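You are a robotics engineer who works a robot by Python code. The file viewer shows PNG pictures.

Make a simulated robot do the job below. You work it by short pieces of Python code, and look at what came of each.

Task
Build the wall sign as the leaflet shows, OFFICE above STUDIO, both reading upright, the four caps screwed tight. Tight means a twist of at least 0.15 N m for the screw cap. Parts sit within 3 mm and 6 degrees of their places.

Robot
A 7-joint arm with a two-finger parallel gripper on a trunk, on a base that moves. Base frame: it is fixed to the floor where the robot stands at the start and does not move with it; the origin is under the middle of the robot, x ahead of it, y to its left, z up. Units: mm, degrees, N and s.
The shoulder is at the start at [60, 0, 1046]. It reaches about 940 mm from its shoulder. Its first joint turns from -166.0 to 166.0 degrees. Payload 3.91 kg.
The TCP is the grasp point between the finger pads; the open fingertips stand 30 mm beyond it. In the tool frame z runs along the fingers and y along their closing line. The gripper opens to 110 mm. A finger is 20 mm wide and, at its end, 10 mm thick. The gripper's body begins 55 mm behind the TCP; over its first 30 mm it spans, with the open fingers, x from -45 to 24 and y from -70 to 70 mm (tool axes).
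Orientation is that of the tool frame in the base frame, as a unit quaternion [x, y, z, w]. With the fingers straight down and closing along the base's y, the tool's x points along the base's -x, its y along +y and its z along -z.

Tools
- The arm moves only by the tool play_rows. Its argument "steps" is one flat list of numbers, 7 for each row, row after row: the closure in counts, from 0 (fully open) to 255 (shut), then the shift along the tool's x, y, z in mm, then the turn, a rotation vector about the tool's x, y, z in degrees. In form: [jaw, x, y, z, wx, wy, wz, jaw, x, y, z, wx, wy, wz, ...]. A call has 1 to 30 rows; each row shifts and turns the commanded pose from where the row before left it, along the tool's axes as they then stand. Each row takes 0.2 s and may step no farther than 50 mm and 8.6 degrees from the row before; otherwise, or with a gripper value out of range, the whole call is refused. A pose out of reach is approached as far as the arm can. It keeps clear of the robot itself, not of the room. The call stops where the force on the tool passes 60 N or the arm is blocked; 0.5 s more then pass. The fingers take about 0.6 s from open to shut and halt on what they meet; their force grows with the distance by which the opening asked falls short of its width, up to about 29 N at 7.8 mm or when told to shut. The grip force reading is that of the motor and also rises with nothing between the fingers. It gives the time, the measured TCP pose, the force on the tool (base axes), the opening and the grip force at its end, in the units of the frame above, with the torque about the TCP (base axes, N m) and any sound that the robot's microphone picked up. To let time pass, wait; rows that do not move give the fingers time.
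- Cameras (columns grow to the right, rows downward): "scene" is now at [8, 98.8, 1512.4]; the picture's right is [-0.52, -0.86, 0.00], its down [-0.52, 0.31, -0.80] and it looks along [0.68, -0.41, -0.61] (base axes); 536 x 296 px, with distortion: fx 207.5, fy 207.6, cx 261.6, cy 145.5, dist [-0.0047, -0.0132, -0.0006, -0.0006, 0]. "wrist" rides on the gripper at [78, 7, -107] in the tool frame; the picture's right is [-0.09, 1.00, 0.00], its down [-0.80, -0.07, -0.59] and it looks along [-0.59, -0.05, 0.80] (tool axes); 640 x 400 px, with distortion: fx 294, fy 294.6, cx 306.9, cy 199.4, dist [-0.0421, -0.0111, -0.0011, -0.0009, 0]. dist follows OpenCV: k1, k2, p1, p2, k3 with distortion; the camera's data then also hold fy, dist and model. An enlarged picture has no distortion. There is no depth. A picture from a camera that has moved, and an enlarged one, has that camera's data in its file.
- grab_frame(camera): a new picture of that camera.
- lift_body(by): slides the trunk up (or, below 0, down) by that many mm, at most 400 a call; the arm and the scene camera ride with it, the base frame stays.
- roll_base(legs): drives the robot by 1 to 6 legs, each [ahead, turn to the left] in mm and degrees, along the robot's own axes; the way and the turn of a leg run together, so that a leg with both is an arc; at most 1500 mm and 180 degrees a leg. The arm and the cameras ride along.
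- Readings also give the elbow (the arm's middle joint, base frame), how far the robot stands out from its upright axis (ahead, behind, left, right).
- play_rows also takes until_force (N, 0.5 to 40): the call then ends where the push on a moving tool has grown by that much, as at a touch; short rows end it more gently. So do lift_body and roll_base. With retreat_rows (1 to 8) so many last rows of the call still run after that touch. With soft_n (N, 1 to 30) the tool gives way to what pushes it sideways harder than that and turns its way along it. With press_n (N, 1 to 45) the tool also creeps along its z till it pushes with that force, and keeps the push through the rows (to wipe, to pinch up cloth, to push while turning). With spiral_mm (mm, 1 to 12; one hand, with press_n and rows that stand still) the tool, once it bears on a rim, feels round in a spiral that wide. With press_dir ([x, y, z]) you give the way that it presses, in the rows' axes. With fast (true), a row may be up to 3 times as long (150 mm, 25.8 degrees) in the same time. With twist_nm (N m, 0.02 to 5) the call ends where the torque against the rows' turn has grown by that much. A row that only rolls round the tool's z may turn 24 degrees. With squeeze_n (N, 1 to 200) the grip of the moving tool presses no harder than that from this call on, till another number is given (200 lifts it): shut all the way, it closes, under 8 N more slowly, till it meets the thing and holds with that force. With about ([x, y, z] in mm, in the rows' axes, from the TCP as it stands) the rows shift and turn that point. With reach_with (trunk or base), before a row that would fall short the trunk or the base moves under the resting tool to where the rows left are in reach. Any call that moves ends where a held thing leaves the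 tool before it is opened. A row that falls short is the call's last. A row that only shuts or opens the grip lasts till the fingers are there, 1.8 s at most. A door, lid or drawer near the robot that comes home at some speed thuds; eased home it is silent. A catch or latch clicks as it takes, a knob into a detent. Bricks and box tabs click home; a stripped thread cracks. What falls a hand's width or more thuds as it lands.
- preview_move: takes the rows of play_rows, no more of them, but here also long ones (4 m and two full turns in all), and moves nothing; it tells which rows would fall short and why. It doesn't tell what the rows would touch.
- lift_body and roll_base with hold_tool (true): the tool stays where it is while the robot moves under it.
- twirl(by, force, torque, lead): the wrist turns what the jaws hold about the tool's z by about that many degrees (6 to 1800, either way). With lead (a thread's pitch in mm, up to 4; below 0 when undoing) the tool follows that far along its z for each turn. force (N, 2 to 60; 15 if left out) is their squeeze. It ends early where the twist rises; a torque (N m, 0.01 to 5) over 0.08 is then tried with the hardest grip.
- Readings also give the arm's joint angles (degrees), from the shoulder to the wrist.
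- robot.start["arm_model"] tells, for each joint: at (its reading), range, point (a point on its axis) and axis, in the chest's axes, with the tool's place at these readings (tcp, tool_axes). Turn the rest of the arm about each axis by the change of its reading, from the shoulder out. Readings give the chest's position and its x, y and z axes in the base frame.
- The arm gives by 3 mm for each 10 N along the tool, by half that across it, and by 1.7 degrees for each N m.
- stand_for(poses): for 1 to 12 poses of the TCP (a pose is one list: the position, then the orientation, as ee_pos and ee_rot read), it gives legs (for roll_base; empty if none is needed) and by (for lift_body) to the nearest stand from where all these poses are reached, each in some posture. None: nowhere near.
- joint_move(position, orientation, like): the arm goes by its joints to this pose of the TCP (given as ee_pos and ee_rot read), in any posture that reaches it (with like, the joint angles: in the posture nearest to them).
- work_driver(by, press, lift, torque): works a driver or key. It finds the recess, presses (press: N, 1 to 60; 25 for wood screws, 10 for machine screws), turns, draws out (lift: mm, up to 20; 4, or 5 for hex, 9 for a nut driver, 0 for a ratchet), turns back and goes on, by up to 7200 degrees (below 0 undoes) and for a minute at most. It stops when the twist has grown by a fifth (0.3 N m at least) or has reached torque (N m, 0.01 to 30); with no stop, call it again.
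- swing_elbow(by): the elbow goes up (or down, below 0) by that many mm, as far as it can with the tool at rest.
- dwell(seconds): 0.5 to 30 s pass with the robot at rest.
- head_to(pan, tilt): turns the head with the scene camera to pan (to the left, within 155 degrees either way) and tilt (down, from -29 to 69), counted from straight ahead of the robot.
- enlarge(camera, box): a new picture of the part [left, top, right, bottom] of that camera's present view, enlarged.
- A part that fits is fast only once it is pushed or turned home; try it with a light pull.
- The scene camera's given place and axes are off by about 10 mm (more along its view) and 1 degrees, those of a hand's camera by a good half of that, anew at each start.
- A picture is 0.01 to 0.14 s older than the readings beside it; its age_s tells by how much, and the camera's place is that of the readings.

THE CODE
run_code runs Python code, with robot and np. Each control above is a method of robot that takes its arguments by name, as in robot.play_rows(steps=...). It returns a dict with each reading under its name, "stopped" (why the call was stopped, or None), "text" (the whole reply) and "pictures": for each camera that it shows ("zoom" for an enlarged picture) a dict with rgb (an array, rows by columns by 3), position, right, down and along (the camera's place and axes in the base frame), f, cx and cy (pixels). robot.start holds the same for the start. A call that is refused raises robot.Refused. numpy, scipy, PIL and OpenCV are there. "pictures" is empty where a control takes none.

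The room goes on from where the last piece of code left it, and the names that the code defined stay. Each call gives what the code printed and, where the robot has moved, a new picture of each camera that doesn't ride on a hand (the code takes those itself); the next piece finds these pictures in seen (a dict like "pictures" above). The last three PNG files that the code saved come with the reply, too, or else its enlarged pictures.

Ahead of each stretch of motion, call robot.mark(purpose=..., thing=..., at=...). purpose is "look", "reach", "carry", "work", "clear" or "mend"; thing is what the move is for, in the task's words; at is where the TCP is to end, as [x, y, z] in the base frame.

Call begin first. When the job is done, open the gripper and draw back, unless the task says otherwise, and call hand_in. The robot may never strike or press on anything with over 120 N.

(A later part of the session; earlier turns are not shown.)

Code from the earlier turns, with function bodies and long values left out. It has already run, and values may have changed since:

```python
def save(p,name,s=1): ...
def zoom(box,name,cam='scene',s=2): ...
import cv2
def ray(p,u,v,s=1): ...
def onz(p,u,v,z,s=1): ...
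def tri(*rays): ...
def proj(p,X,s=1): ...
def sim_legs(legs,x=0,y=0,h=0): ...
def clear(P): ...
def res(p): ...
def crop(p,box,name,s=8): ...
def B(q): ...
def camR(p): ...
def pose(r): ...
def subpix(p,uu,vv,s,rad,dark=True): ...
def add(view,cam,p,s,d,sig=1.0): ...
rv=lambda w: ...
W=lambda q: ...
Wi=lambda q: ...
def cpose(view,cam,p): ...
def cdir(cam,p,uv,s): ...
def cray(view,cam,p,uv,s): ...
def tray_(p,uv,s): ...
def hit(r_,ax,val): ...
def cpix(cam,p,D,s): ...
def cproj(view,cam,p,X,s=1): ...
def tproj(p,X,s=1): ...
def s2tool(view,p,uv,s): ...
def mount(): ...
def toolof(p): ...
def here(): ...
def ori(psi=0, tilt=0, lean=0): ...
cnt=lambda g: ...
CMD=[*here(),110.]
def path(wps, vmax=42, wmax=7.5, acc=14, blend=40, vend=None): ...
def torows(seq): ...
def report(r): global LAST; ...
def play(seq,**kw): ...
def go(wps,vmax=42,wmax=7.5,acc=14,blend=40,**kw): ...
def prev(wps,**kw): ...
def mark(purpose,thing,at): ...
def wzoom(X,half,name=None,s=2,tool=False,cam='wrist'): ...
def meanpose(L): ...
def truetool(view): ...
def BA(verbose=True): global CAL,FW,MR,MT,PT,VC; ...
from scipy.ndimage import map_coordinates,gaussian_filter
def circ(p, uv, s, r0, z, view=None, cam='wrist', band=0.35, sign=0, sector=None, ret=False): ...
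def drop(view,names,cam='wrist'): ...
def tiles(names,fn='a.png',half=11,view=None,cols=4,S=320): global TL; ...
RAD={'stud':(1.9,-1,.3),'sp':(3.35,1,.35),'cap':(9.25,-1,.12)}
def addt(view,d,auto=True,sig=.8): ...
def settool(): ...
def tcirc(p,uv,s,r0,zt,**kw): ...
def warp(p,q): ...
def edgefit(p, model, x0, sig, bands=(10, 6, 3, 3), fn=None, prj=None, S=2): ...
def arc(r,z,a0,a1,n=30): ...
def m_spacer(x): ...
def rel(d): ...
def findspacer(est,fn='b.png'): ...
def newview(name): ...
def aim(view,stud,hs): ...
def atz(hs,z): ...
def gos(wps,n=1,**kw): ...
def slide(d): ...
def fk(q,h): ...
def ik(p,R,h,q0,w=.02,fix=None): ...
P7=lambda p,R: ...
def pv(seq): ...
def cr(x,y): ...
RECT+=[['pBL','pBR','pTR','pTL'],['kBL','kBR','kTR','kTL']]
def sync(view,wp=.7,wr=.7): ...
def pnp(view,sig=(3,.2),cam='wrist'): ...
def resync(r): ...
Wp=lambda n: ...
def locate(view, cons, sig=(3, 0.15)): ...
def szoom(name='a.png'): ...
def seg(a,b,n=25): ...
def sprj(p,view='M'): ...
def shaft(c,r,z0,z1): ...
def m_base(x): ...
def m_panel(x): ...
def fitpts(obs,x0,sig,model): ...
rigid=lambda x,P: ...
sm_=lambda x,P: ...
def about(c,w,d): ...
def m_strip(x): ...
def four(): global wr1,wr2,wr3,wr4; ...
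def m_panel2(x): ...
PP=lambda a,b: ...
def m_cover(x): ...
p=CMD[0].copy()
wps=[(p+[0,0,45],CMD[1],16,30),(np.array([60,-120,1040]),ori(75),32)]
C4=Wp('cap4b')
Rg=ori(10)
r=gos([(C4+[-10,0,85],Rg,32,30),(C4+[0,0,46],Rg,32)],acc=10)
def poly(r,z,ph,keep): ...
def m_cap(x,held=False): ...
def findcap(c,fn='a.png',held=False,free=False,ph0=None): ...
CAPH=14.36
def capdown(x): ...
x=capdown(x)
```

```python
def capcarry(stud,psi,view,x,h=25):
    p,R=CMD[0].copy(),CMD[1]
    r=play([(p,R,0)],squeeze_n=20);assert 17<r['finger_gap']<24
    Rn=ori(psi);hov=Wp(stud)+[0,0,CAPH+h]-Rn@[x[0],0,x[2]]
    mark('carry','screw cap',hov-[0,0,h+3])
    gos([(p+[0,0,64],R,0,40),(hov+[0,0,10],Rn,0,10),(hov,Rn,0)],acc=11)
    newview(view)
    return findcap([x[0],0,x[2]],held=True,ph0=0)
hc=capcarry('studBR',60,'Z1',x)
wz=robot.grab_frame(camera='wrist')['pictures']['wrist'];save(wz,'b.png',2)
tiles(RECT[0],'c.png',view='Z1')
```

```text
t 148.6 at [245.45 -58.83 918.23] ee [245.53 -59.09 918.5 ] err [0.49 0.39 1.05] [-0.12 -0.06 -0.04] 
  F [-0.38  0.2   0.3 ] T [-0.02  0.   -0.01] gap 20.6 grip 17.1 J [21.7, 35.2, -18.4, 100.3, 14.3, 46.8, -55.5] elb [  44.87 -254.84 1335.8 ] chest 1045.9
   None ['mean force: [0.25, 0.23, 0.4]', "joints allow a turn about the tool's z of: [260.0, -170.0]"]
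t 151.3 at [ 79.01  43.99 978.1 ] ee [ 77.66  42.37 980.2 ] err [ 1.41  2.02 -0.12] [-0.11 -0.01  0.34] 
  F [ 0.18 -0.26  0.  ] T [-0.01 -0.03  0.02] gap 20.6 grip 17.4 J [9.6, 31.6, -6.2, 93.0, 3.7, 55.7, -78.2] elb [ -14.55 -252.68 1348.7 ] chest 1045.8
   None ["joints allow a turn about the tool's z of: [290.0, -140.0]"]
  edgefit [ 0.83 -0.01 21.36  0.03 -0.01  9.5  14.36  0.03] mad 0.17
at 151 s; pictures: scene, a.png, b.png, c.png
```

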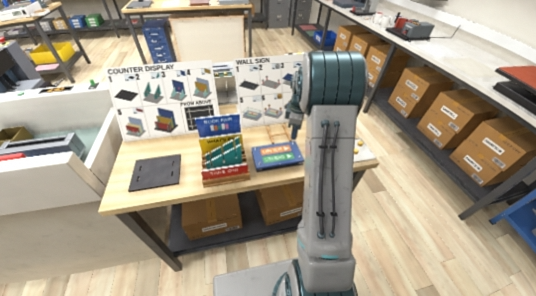

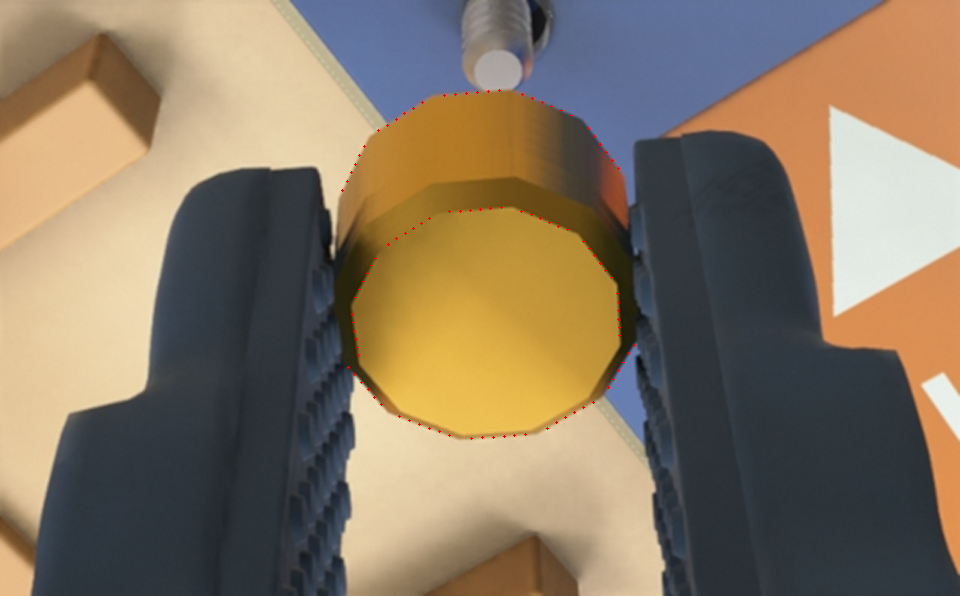

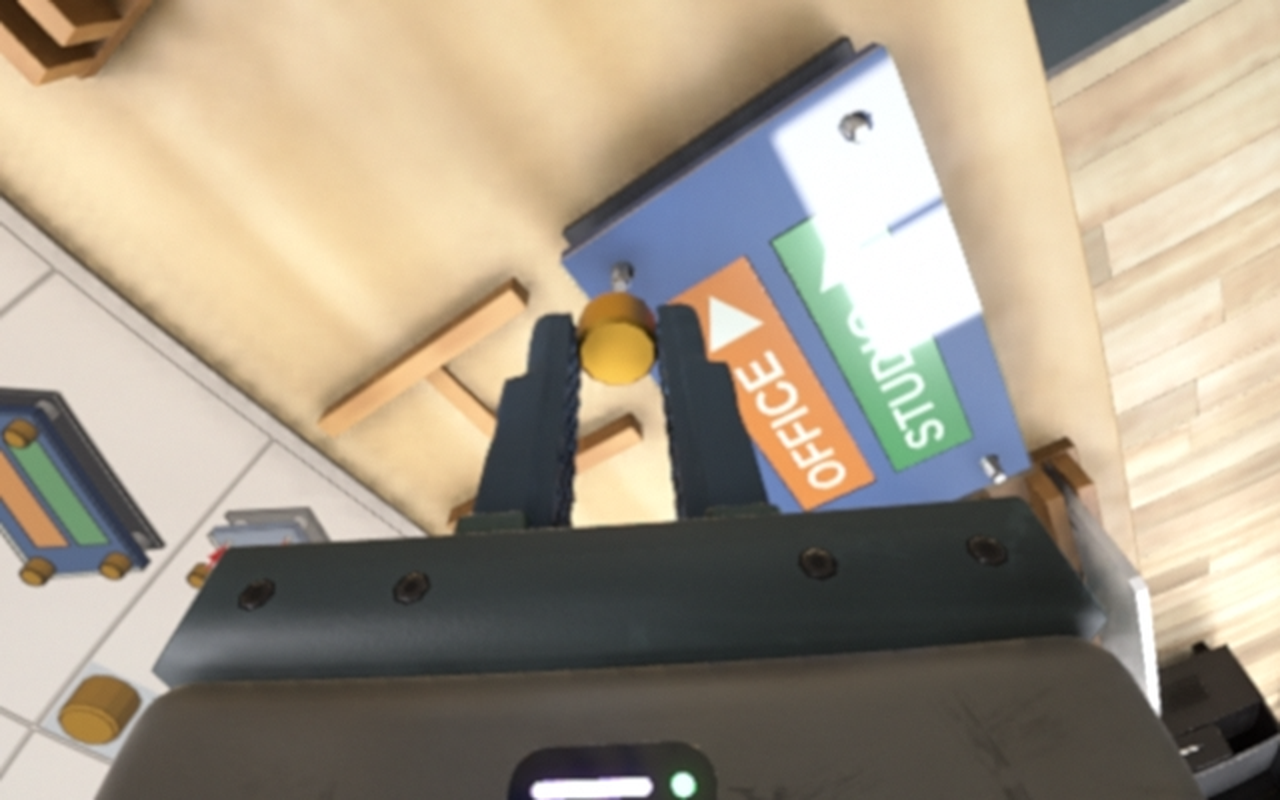

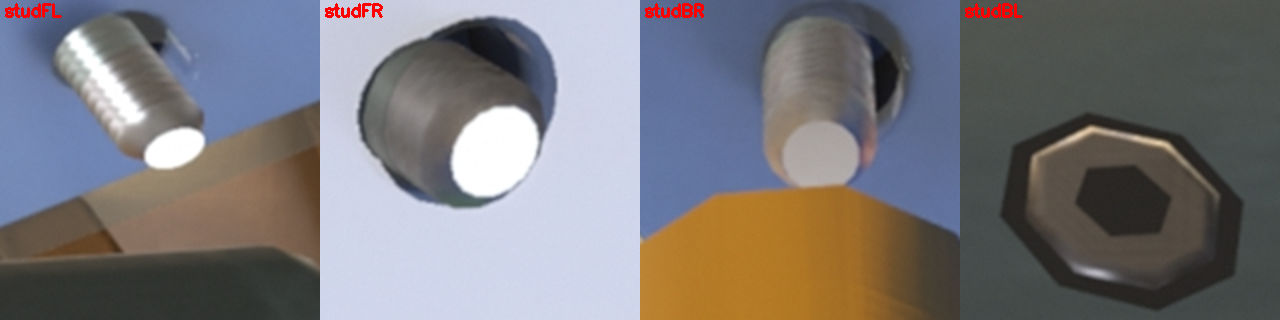

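```python
addt('Z1',{'studFL':(174,148),'studFR':(495,151),'studBR':(820,154)})
t,R=pnp('Z1')
wz1=zoom([330,100,500,262],'a.png','wrist')
def capaim(view,stud,hc):
    t,R=truetool(view);b=hc[:3]+rv([0,hc[3],0])@[0,0,CAPH];d=Wp(stud)-(t+R@b);print('cap to stud',d);return d
d=capaim('Z1','studBR',hc);assert np.abs(d[:2]).max()<3
sync('Z1',1,.5)
def capset(d):
    p,R=CMD[0].copy(),CMD[1];q=p+d
    seq=path([(q+[0,0,14],R,0,4),(q+[0,0,2],R,0)],vmax=5,acc=4)+[(q+[0,0,-k],R,0) for k in(-.8,.5,2,3.5,5,6.5,8)]
    r=play(seq,until_force=5);CMD[0][:2]=q[:2];CMD[1]=R;print('sank below the stud tip by about',q[2]-CMD[0][2]);return q
q0=capset(d)
newview('Z2')
hc2=findcap(hc[:3],fn='b.png',held=True,ph0=0)
tiles(['studFR','studFL'],'c.png',view='Z2')
```

```text
circ [644 382] [644.12 382.16] r 2.04 mad 0.03 [-79.73 -37.8  917.8 ]
  circ [641 407] [640.1  407.03] r 2.01 mad 0.01 [ 79.42 -37.31 917.77]
  circ [668 392] [668.4  393.19] r 1.98 mad 0.03 [ 79.09  42.18 917.72]
  pnp [0.51 0.94 0.7 ] [-0.09  0.04 -0.16] {'studFL': [0.1, -0.0], 'studFR': [0.1, 0.3], 'studBR': [-0.2, -0.3]}
  true [ 78.41  43.34 979.21] true-cmd [0.8  1.37 0.99] [-0.21 -0.03  0.12]
cap to stud [ -1.07  -1.1  -25.77]
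t 153.8 at [ 77.62  41.3  951.79] ee [ 77.17  39.91 951.8 ] err [ 0.29 -0.93  6.35] [-0.08 -0.05  0.17] 
  F [ 0.04 -1.14  0.4 ] T [ 0.01 -0.02 -0.01] gap 20.6 grip 16.9 J [9.8, 33.3, -5.9, 94.9, 3.9, 52.1, -78.2] elb [ -14.56 -243.88 1342.3 ] chest 1045.8
   stopped in row 10: the force on the tool changed by as much as was asked; the commanded pose now lies on the row's line, as far along as the tool got ["joints allow a turn about the tool's z of: [290.0, -140.0]", "stopped in row 10: the force on the tool changed by as much as was asked; the commanded pose now lies on the row's line, as far along as the tool got"]
  resynced
sank below the stud tip by about 1.6534158792444487
  edgefit [ 0.86 -0.   21.43  0.11 -0.13  9.5  14.36  0.07] mad 0.18
at 154 s; pictures: scene, a.png, b.png, c.png
```

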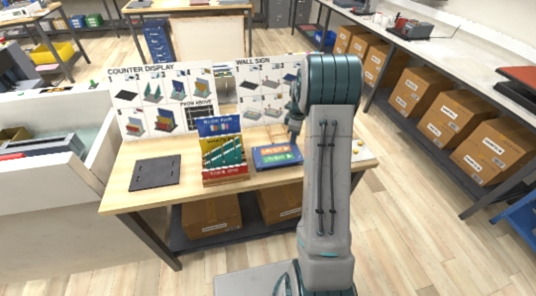

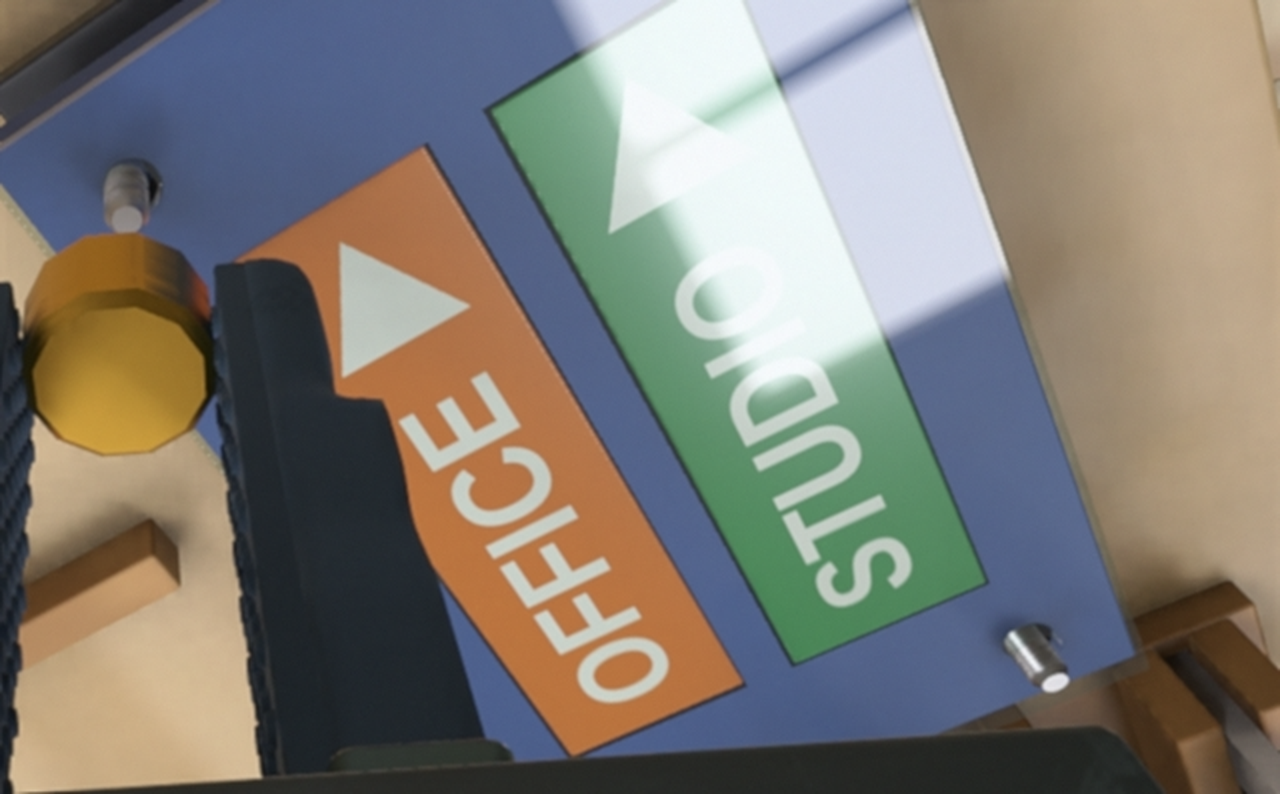

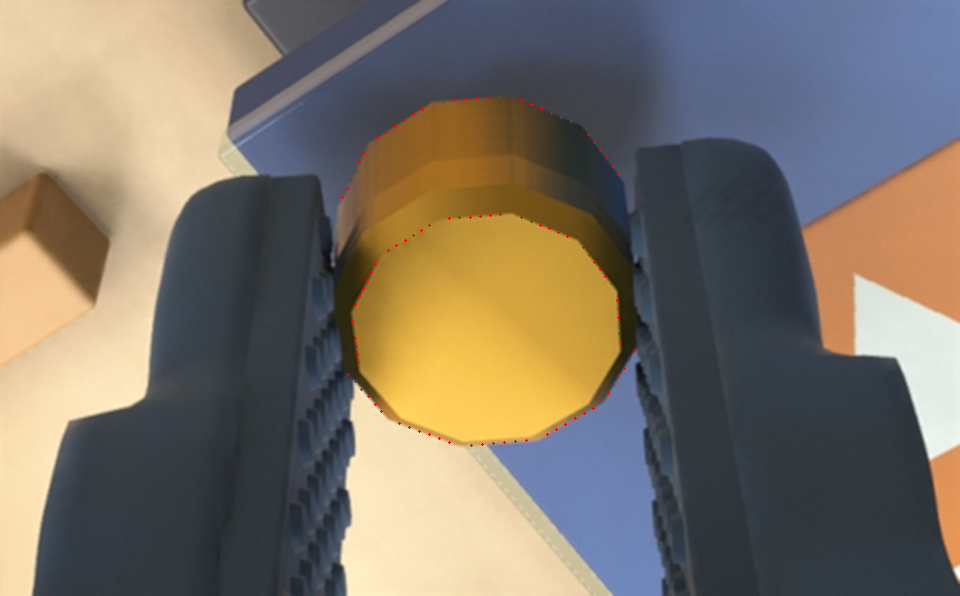

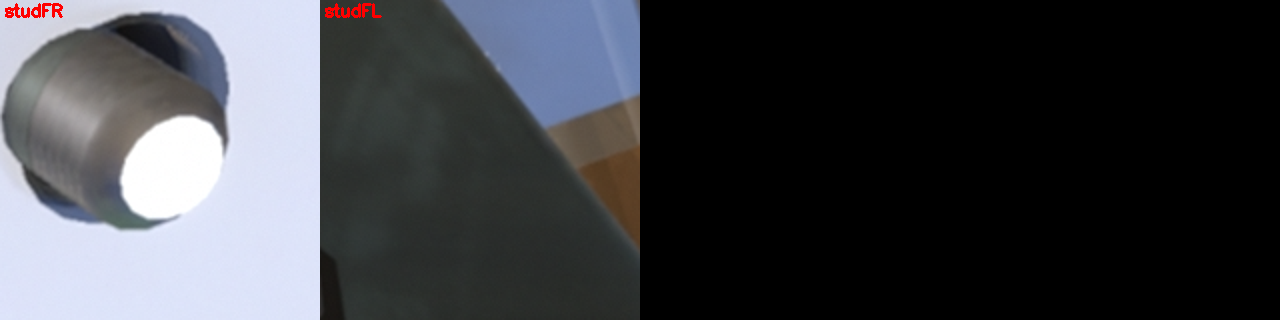

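```python
print(list(PT.keys()))
p=robot.grab_frame(camera='wrist')
from PIL import Image
Image.fromarray(p['pictures']['wrist']['rgb']).resize((1280,800),Image.LANCZOS).save('w.png')
print(p['text'])
```

```text
['L1', 'L2', 'L3', 'L4', 'L5', 'L6', 'cBL', 'cBR', 'cFL', 'cFR', 'cap1', 'cap1b', 'cap2', 'cap2b', 'cap3', 'cap3b', 'cap4', 'cap4b', 'corner', 'gBL', 'gBR', 'gFL', 'gFR', 'kBL', 'kBR', 'kTL', 'kTR', 'oBL', 'oFL', 'oFR', 'pBL', 'pBR', 'pTL', 'pTLb', 'pTR', 'pTRb', 'phBL', 'phTL', 'r1L', 'r1R', 'r2L', 'rFL', 'rFR', 'sp1', 'sp2', 'sp3', 'sp4', 'sp4b', 'studBL', 'studBR', 'studFL', 'studFR']
taken
at 154 s; pictures: w.png
```

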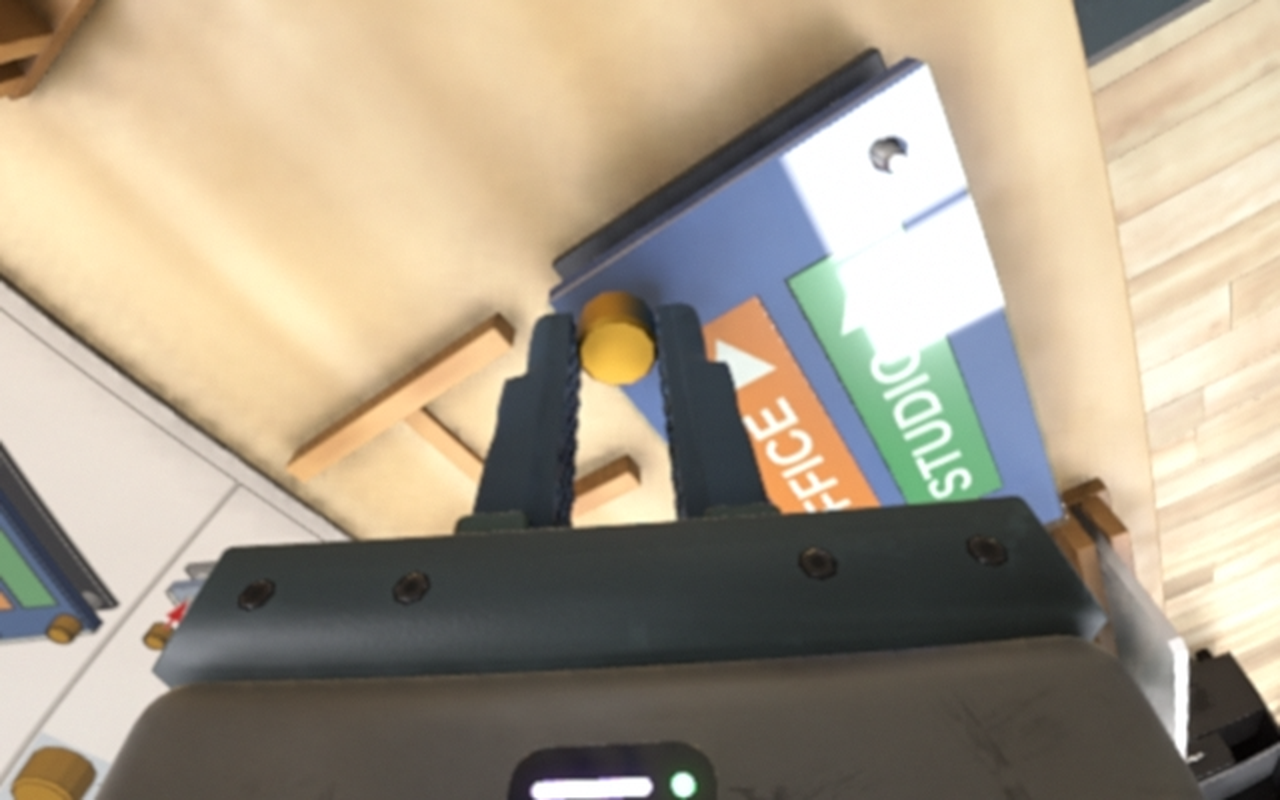

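```python
print(RAD)
for k in ['oBL','oFL','oFR','gBL','gBR','gFL','gFR']: print(k,Wp(k))
print(CMD,q0,hc)
```

```text
{'stud': (1.9, -1, 0.3), 'sp': (3.35, 1, 0.35), 'cap': (9.25, -1, 0.12)}
oBL [-20.22 183.47 892.51]
oFL [-18.34 150.96 892.43]
oFR [106.06 157.99 891.59]
gBL [-265.55  189.83  880.93]
gBR [-142.43  175.89  880.92]
gFL [-269.22  157.35  880.91]
gFR [-146.09  143.41  880.89]
[array([ 77.33,  42.23, 951.79]), array([[ 0.87, -0.5 ,  0.  ],
       [-0.5 , -0.87, -0.  ],
       [ 0.  ,  0.  , -1.  ]]), 0] [ 77.33  42.23 953.44] [ 0.83 -0.01 21.36  0.03 -0.01  9.5  14.36  0.03]
at 154 s; pictures: none, as the robot has not moved
```

```python
for n,uv in {'qoFR':(428,143),'qoFL':(747,686),'qoBL':(574,757),'qgBR':(484,109),'qgBL':(793,667),'qgFL':(989,583)}.items():
    X=hit(cray('Z1','wrist',wz1,uv,2),2,906.9);PT[n]=Wi(X);print(n,X)
PT['qoBR']=Wi(Wp('qoFR')+Wp('qoBL')-Wp('qoFL'))
tiles(['studFR','qoFR','qgBR','qgFL'],'c.png',view='Z2')
```

```text
qoFR [ 59.59   4.74 906.9 ]
qoFL [-65.58   5.12 906.9 ]
qoBL [-64.8  38.1 906.9]
qgBR [ 59.58  -3.57 906.9 ]
qgBL [-65.75  -3.21 906.9 ]
qgFL [-65.72 -36.98 906.9 ]
at 154 s; pictures: c.png
```

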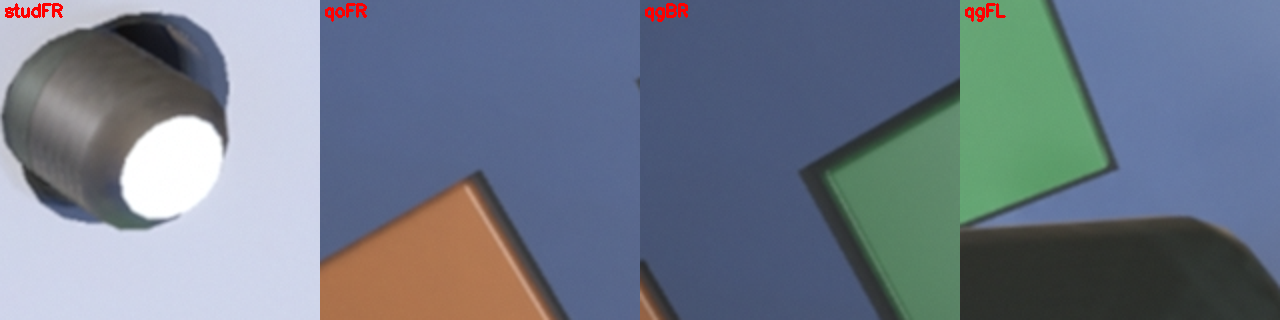

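```python
addt('Z2',{'studFR':(172,167),'qoFR':(481,169),'qgBR':(798,171),'qgFL':(1119,168)},auto=False)
pnp('Z2');d=capaim('Z2','studBR',hc)
hc2=findcap([0.83,0,21.4],held=True,ph0=0);print(hc2)
szoom('b.png');
```

```text
pnp [ 0.43  0.05 -1.95] [-0.01  0.32  0.12] {'studFR': [-0.8, -0.1], 'qoFR': [-0.9, 1.0], 'qgBR': [2.7, -1.2], 'qgFL': [-0.0, 0.3]}
  true [ 77.09  41.57 950.22] true-cmd [-0.25 -0.66 -1.56] [-0.04  0.28  0.24]
cap to stud [0.43 0.62 3.22]
  edgefit [ 0.86 -0.01 21.45  0.08 -0.17  9.5  14.36  0.06] mad 0.18
[ 0.86 -0.01 21.45  0.08 -0.17  9.5  14.36  0.06]
at 154 s; pictures: a.png, b.png
```

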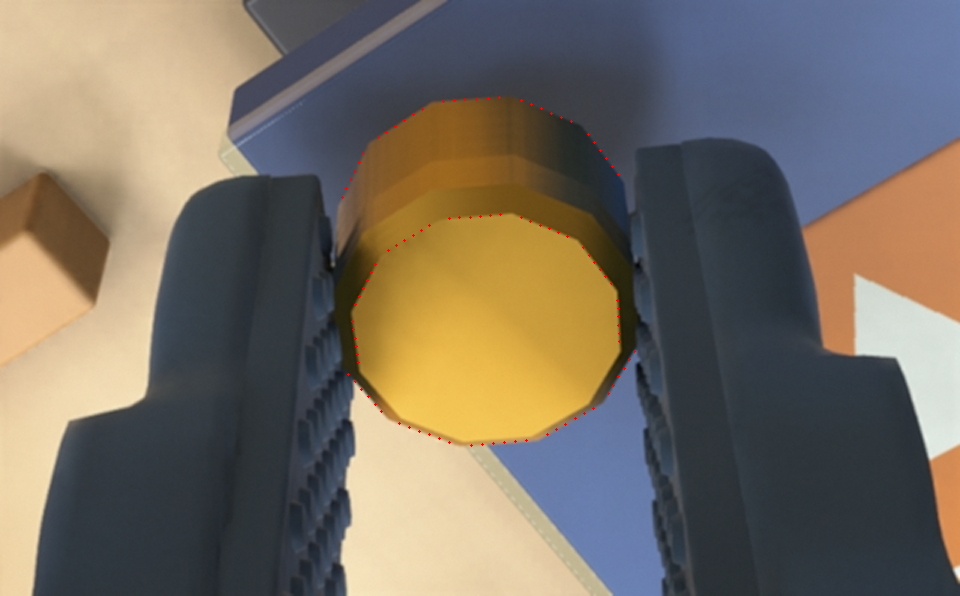

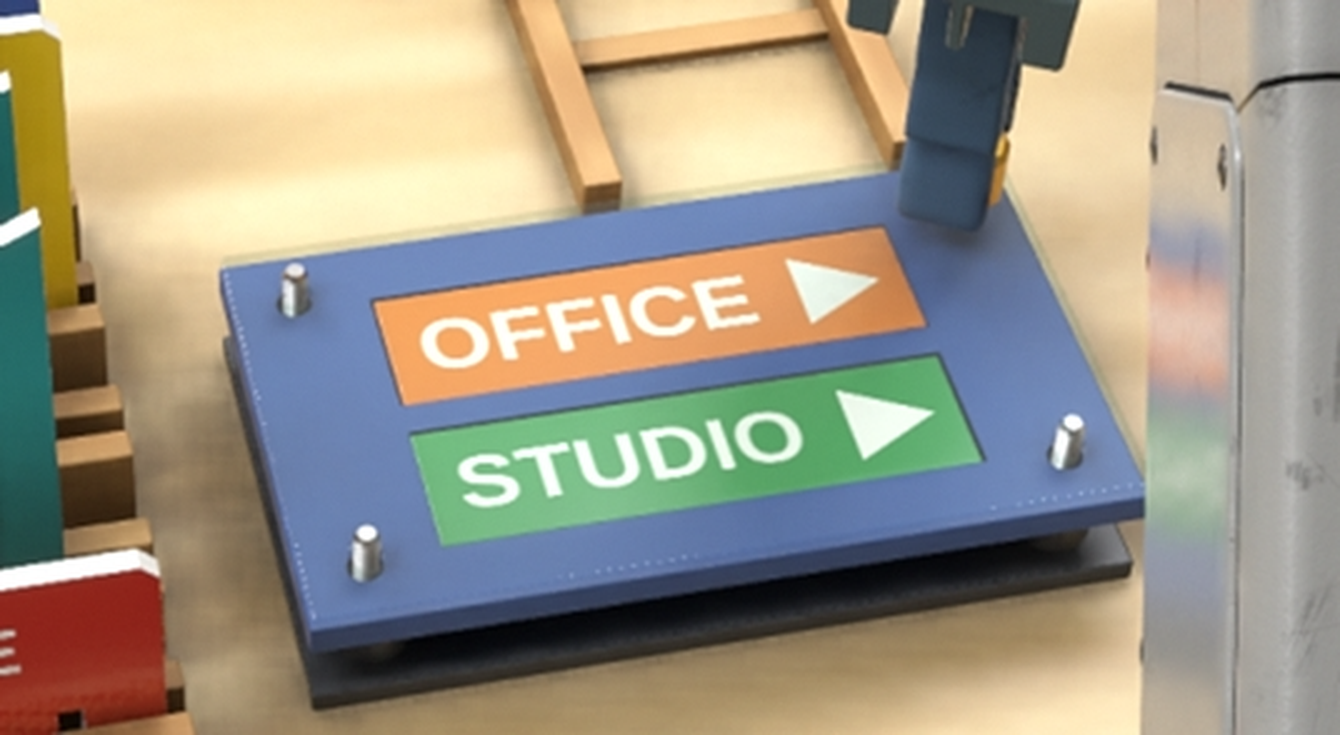

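```python
print([ (j.get('range') if isinstance(j,dict) else j) for j in (robot.start['arm_model']['joints'] if 'joints' in robot.start['arm_model'] else [])])
mark('work','screw cap',CMD[0]-[0,0,4])
ws=[8,14,18,20,20,20,20,20,18,14,8]
r=robot.play_rows(steps=sum([[255,0,0,0,0,0,w] for w in ws],[]),about=[0.86,0,0],press_n=4,twist_nm=0.1)
print(r['text'])
pz=CMD[0].copy();resync(r);print(CMD)
newview('Z3')
x=findcap([0.86,0,21.4],held=True,ph0=0);print(x)
save(robot.grab_frame(camera='wrist')['pictures']['wrist'],'w.png',2);szoom('b.png');
```

```text
[]
clock: 156.4
ee_pos: [747.2, -346.1, 951.9]
ee_rot: [0.916, -0.402, -0.001, -0.002]
wrist_force: [-1.9, 2.9, 2.7]
ft_torque: [0.03, 0.06, 0.04]
finger_gap: 20.6
gripper_force: 16.7
joint angles: [-16.7, 41.3, -45.4, 95.0, 33.4, 58.3, 79.5]
elbow: [1003.7, -162.0, 1313.8]
joints allow a turn about the tool's z of: [110.0, -320.0]
trunk travel left (down, up): [-491.0, 119.0]
robot x, y, heading: [1054.3, 160.5, -108.3]
stands out: [648.0, 252.0, 258.0, 258.0]
chest position: [1054.2, 164.7, 1045.8]
chest axes: [[-0.3112, -0.9503, 0.0002], [0.9503, -0.3112, 0.0002], [-0.0001, 0.0002, 1.0]]
head pan, tilt: [-11.9, 45.1]
t 156.4 at [ 79.56  38.88 951.6 ] ee [ 79.52  39.08 951.9 ] err [ 0.02 -0.1  -0.15] [ 0.01 -0.02  0.  ] 
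  F [ 2.67 -2.21  2.7 ] T [-0.01 -0.07  0.04] gap 20.6 grip 16.7 J [-16.7, 41.3, -45.4, 95.0, 33.4, 58.3, 79.5] elb [-110.8  -212.84 1313.8 ] chest 1045.8
   None ["joints allow a turn about the tool's z of: [110.0, -320.0]"]
[array([ 79.54,  38.98, 951.75]), array([[-0.86,  0.5 ,  0.  ],
       [ 0.5 ,  0.86, -0.  ],
       [-0.  , -0.  , -1.  ]]), 0]
  edgefit [-0.01 -0.06 22.88  1.52 -0.08  9.6  14.36 -0.14] mad 0.19
[-0.01 -0.06 22.88  1.52 -0.08  9.6  14.36 -0.14]
at 156 s; pictures: scene, a.png, w.png, b.png
```

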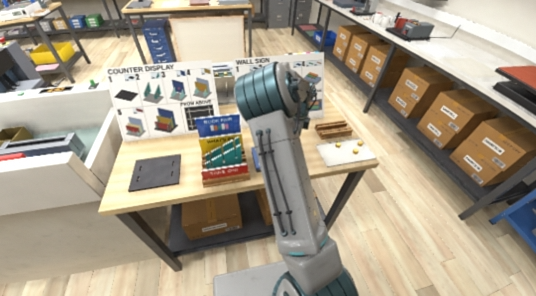

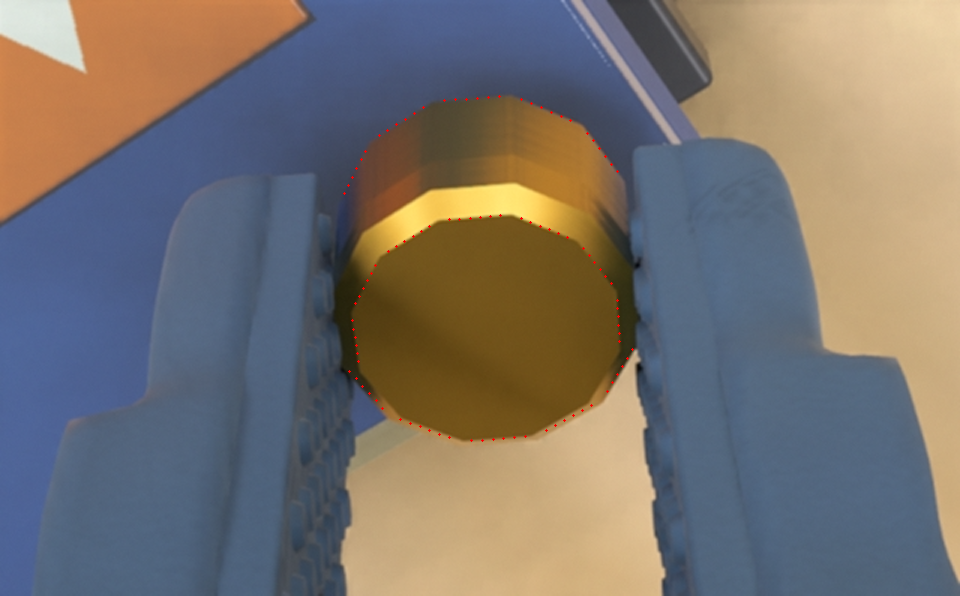

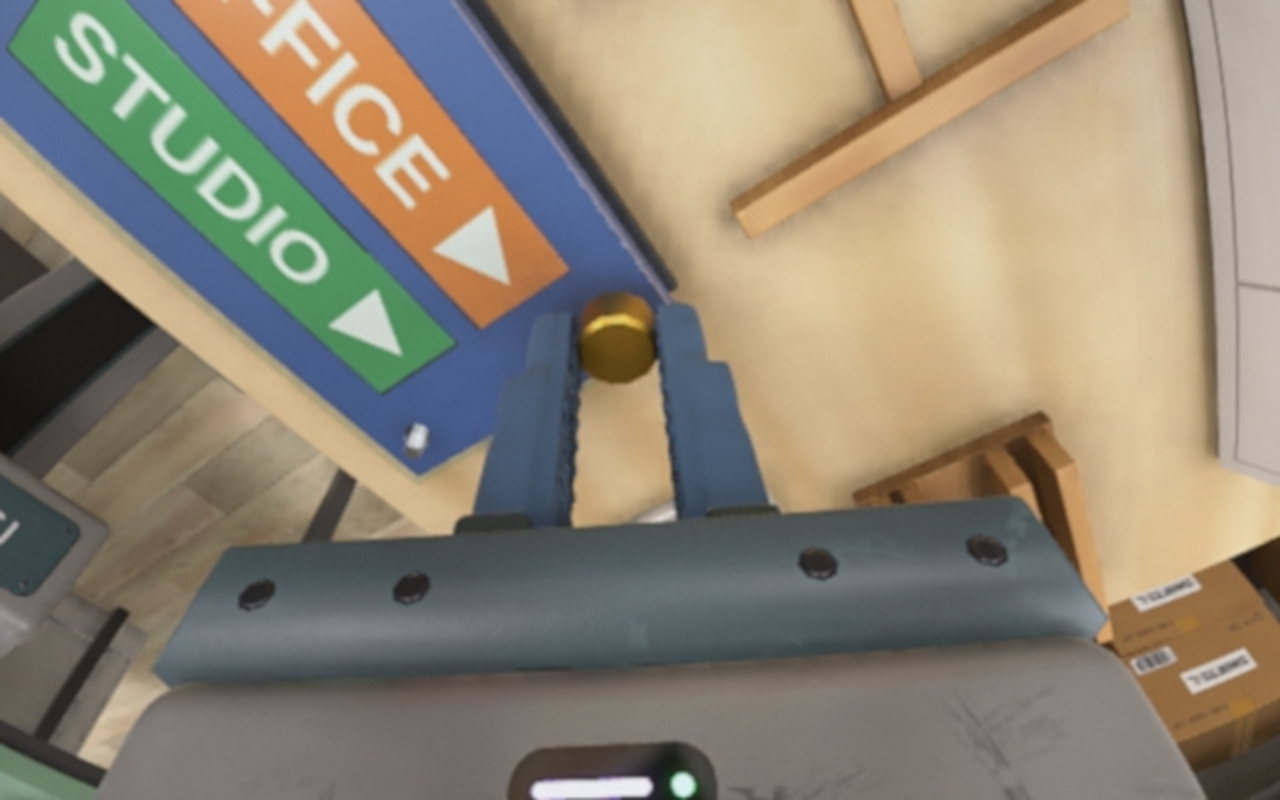

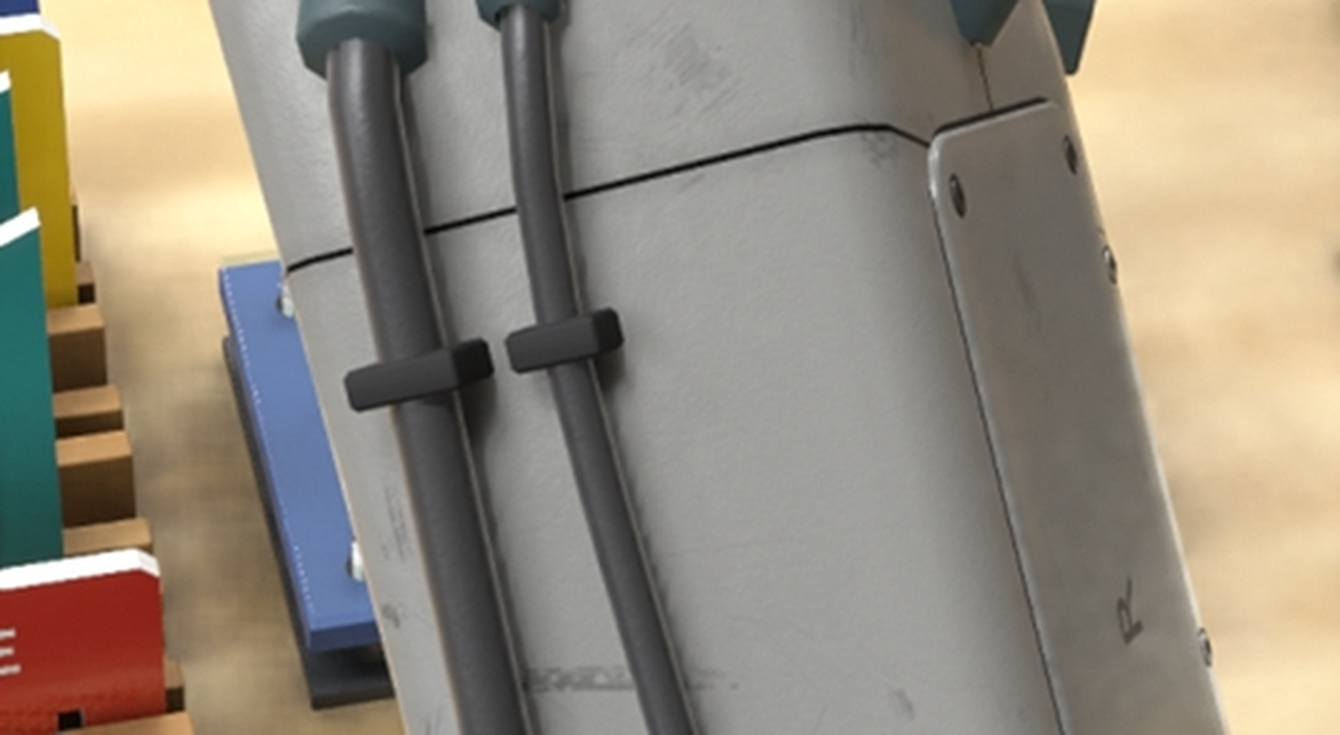

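```python
PT['qgFR']=Wi(Wp('qgBR')+Wp('qgFL')-Wp('qgBL'))
tiles(['studFR','qoFR','qgBR','qgFL','qoBR','qgFR'],'c.png',view='Z3')
```

```text
at 156 s; pictures: c.png
```

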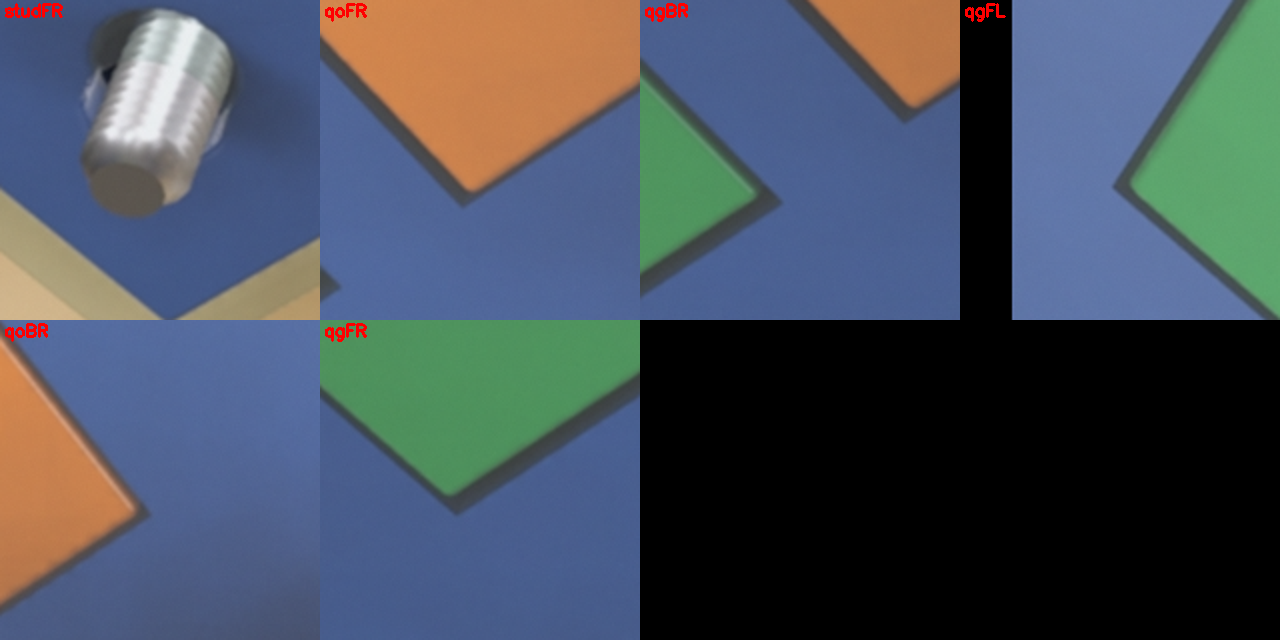

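```python
addt('Z3',{'studFR':(127,191),'qoFR':(464,209),'qgBR':(783,202),'qgFL':(1112,187),'qoBR':(151,515),'qgFR':(457,516)},auto=False)
pnp('Z3',sig=(3,.6));d=capaim('Z3','studBR',hc);d=capaim('Z3','studBR',x)
print(robot.start['arm_model'])
```

```text
pnp [-0.99 -0.15  0.46] [0.63 0.21 0.46] {'studFR': [6.9, 4.0], 'qoFR': [-0.1, -5.5], 'qgBR': [-0.7, -1.7], 'qgFL': [0.0, -1.0], 'qoBR': [-4.3, 6.4], 'qgFR': [1.1, 0.4]}
  true [ 78.53  40.57 951.46] true-cmd [-1.01  1.59 -0.29] [0.63 0.21 0.46]
cap to stud [0.35 0.47 1.98]
cap to stud [-0.03  0.73  3.5 ]
{'at': [-17.6, -7.5, -55.37, 115.35, -6.6, 69.07, -35.17], 'range': [[-164.0, 164.0], [-84.0, 118.0], [-147.0, 147.0], [2.0, 147.0], [-164.0, 164.0], [-115.0, 115.0], [-172.0, 172.0]], 'point': [[60.0, 0.0, -159.9], [60.0, 0.0, 0.1], [45.8, -4.5, 113.1], [42.4, -38.2, 379.6], [136.4, -109.7, 374.6], [318.1, -237.8, 289.6], [318.1, -237.8, 219.6]], 'axis': [[0.0, 0.0, -1.0], [-0.3023, 0.9532, 0.0], [-0.1244, -0.0395, 0.9914], [0.6058, 0.7883, 0.1074], [0.7634, -0.538, -0.3575], [0.576, 0.8174, 0.0], [-0.0002, 0.0002, -1.0]], 'slides': [False, False, False, False, False, False, False], 'tcp': [318.1, -237.7, 84.6], 'tool_axes': [[-1.0, 0.0001, 0.0002], [0.0001, 1.0, 0.0002], [-0.0002, 0.0002, -1.0]]}
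at 156 s; pictures: none, as the robot has not moved
```

```python
r=robot.twirl(by=360,force=15,torque=0.22,lead=1)
print(r['text'])
resync(r);CMD[2]=r['finger_gap'];print(CMD)
def psi_of(R): 
    return np.degrees(np.arctan2(R[0,0],-R[1,0]))
print('psi',psi_of(CMD[1]))
newview('Z4')
save(robot.grab_frame(camera='wrist')['pictures']['wrist'],'w.png',2);szoom('b.png');
x=findcap([0,0,22.3]);print(x)
```

```text
clock: 174.2
ee_pos: [750.0, -345.8, 950.0]
ee_rot: [0.916, -0.401, 0.001, 0.004]
wrist_force: [-0.2, -0.7, 0.1]
mean force: [0.05, 0.11, -0.05]
ft_torque: [-0.03, -0.01, -0.01]
finger_gap: 33.1
gripper_force: 0.0
joint angles: [-12.0, 38.3, -37.4, 95.8, 27.6, 55.1, 83.8]
elbow: [986.8, -150.9, 1325.2]
trunk travel left (down, up): [-492.0, 118.0]
robot x, y, heading: [1054.3, 160.5, -108.3]
stands out: [647.0, 252.0, 258.0, 258.0]
chest position: [1054.4, 164.4, 1045.8]
chest axes: [[-0.3111, -0.9504, 0.0], [0.9504, -0.3111, -0.0001], [0.0001, 0.0, 1.0]]
head pan, tilt: [-11.9, 45.1]
fingers rolled: 360.0
strokes: 4
t 174.2 at [ 77.39  38.7  949.99] ee [ 76.94  37.96 950.  ] err [ 0.23  0.37 -0.  ] [-0.04 -0.03  0.03] 
  F [-0.02  0.73  0.1 ] T [ 0.03  0.02 -0.01] gap 33.1 grip 0.0 J [-12.0, 38.3, -37.4, 95.8, 27.6, 55.1, 83.8] elb [ -91.37 -218.43 1325.2 ] chest 1045.8
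   None ['mean force: [0.05, 0.11, -0.05]', 'fingers rolled: 360.0', 'strokes: 4']
[array([ 77.17,  38.33, 950.  ]), array([[-0.87,  0.5 , -0.  ],
       [ 0.5 ,  0.87,  0.01],
       [ 0.  ,  0.01, -1.  ]]), 33.1]
psi -119.99207696947865
  edgefit [-10.71   1.59  23.73   0.03   6.41   9.5   14.36   0.03] mad 1.02
[-10.71   1.59  23.73   0.03   6.41   9.5   14.36   0.03]
at 174 s; pictures: scene, w.png, b.png, a.png
```

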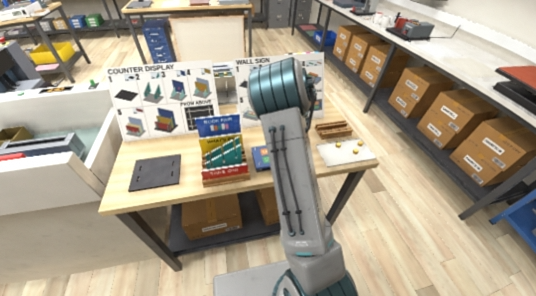

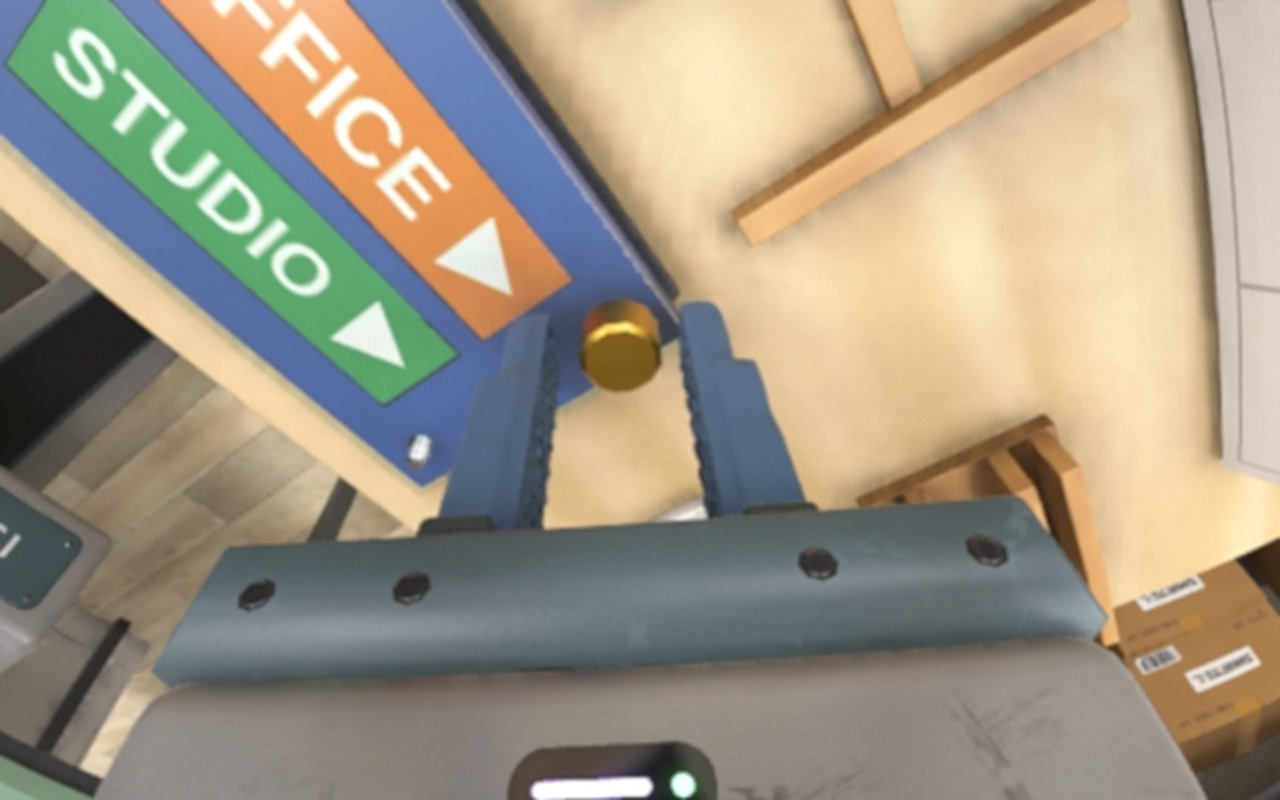

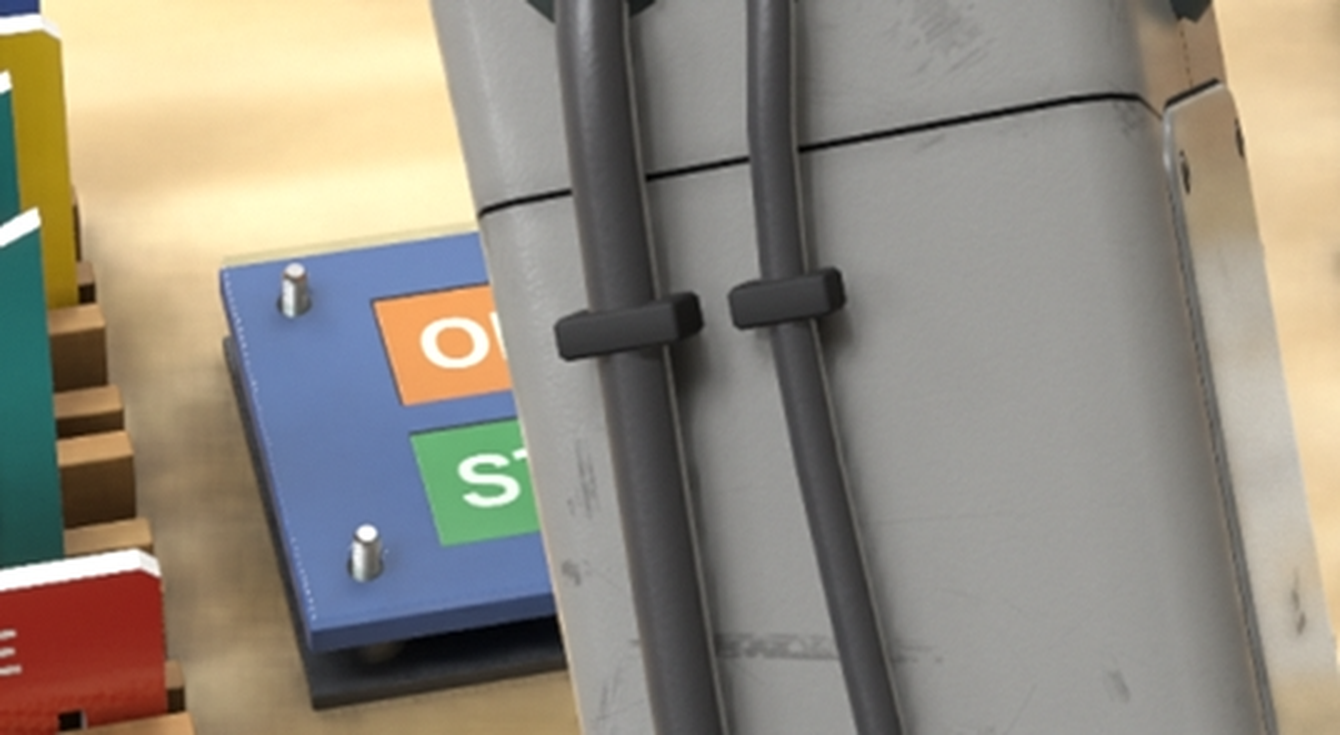

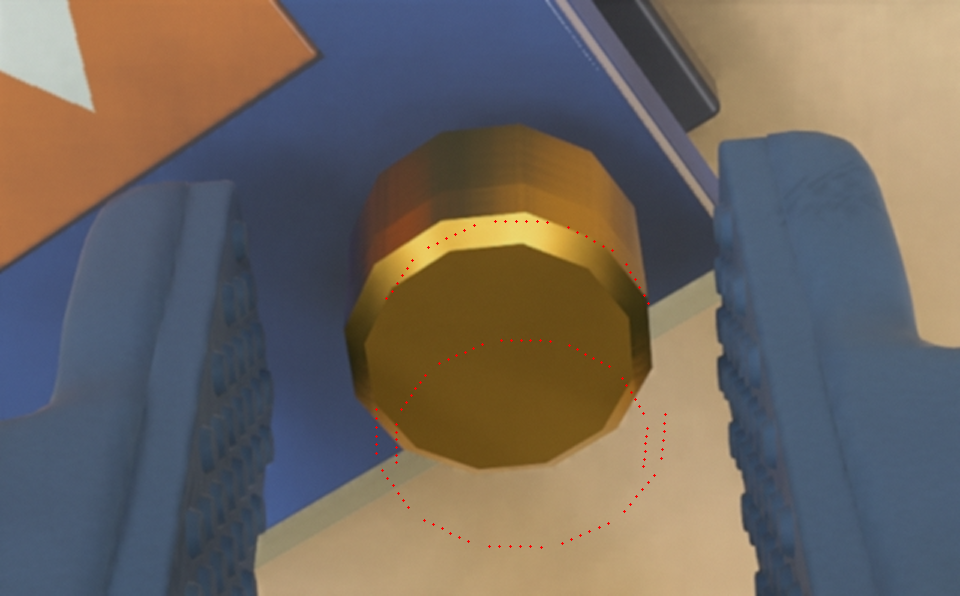

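```python
import io,contextlib
def findcap2(c,fn='a.png',span=4,sz=3,phs=(-10,0,10)):
    p=wzoom([np.array(c)+[0,0,4]],40,None,tool=True);rgb=p['rgb'].astype(float)
    g=gaussian_filter(rgb,(1.5,1.5,0));G=np.sqrt((np.gradient(g,axis=0)**2+np.gradient(g,axis=1)**2).sum(2));cands=[]
    for ph in phs:
        P=np.vstack([a for a,b in m_cap(np.array([*c,0,ph,9.5,CAPH,0],float),False)])
        for dx in np.arange(-span,span+.01,.25):
            for dy in np.arange(-span,span+.01,.25):
                q=tproj(p,P+[dx,dy,0]);cands.append((np.sqrt(map_coordinates(G,[q[:,1],q[:,0]],order=1)).mean(),dx,dy,ph))
    s,dx,dy,ph=max(cands)
    x=edgefit(p,lambda x:m_cap(x,False),np.array([c[0]+dx,c[1]+dy,c[2],0,ph,9.5,CAPH,0],float),np.array([5,5,sz,.1,20,.01,.01,.1]),bands=(4,3,2,2),fn=fn,S=1.5)
    x[4]=(x[4]+15)%30-15;return x
x=findcap2([0,0,21.5])
tiles(['studFR','qoFR','qgBR','qgFL','qoBR','qgFR'],'c.png',view='Z4')
```

```text
edgefit [-1.12  0.72 20.73  0.25 -1.16  9.5  14.36  0.04] mad 0.19
at 174 s; pictures: a.png, c.png
```

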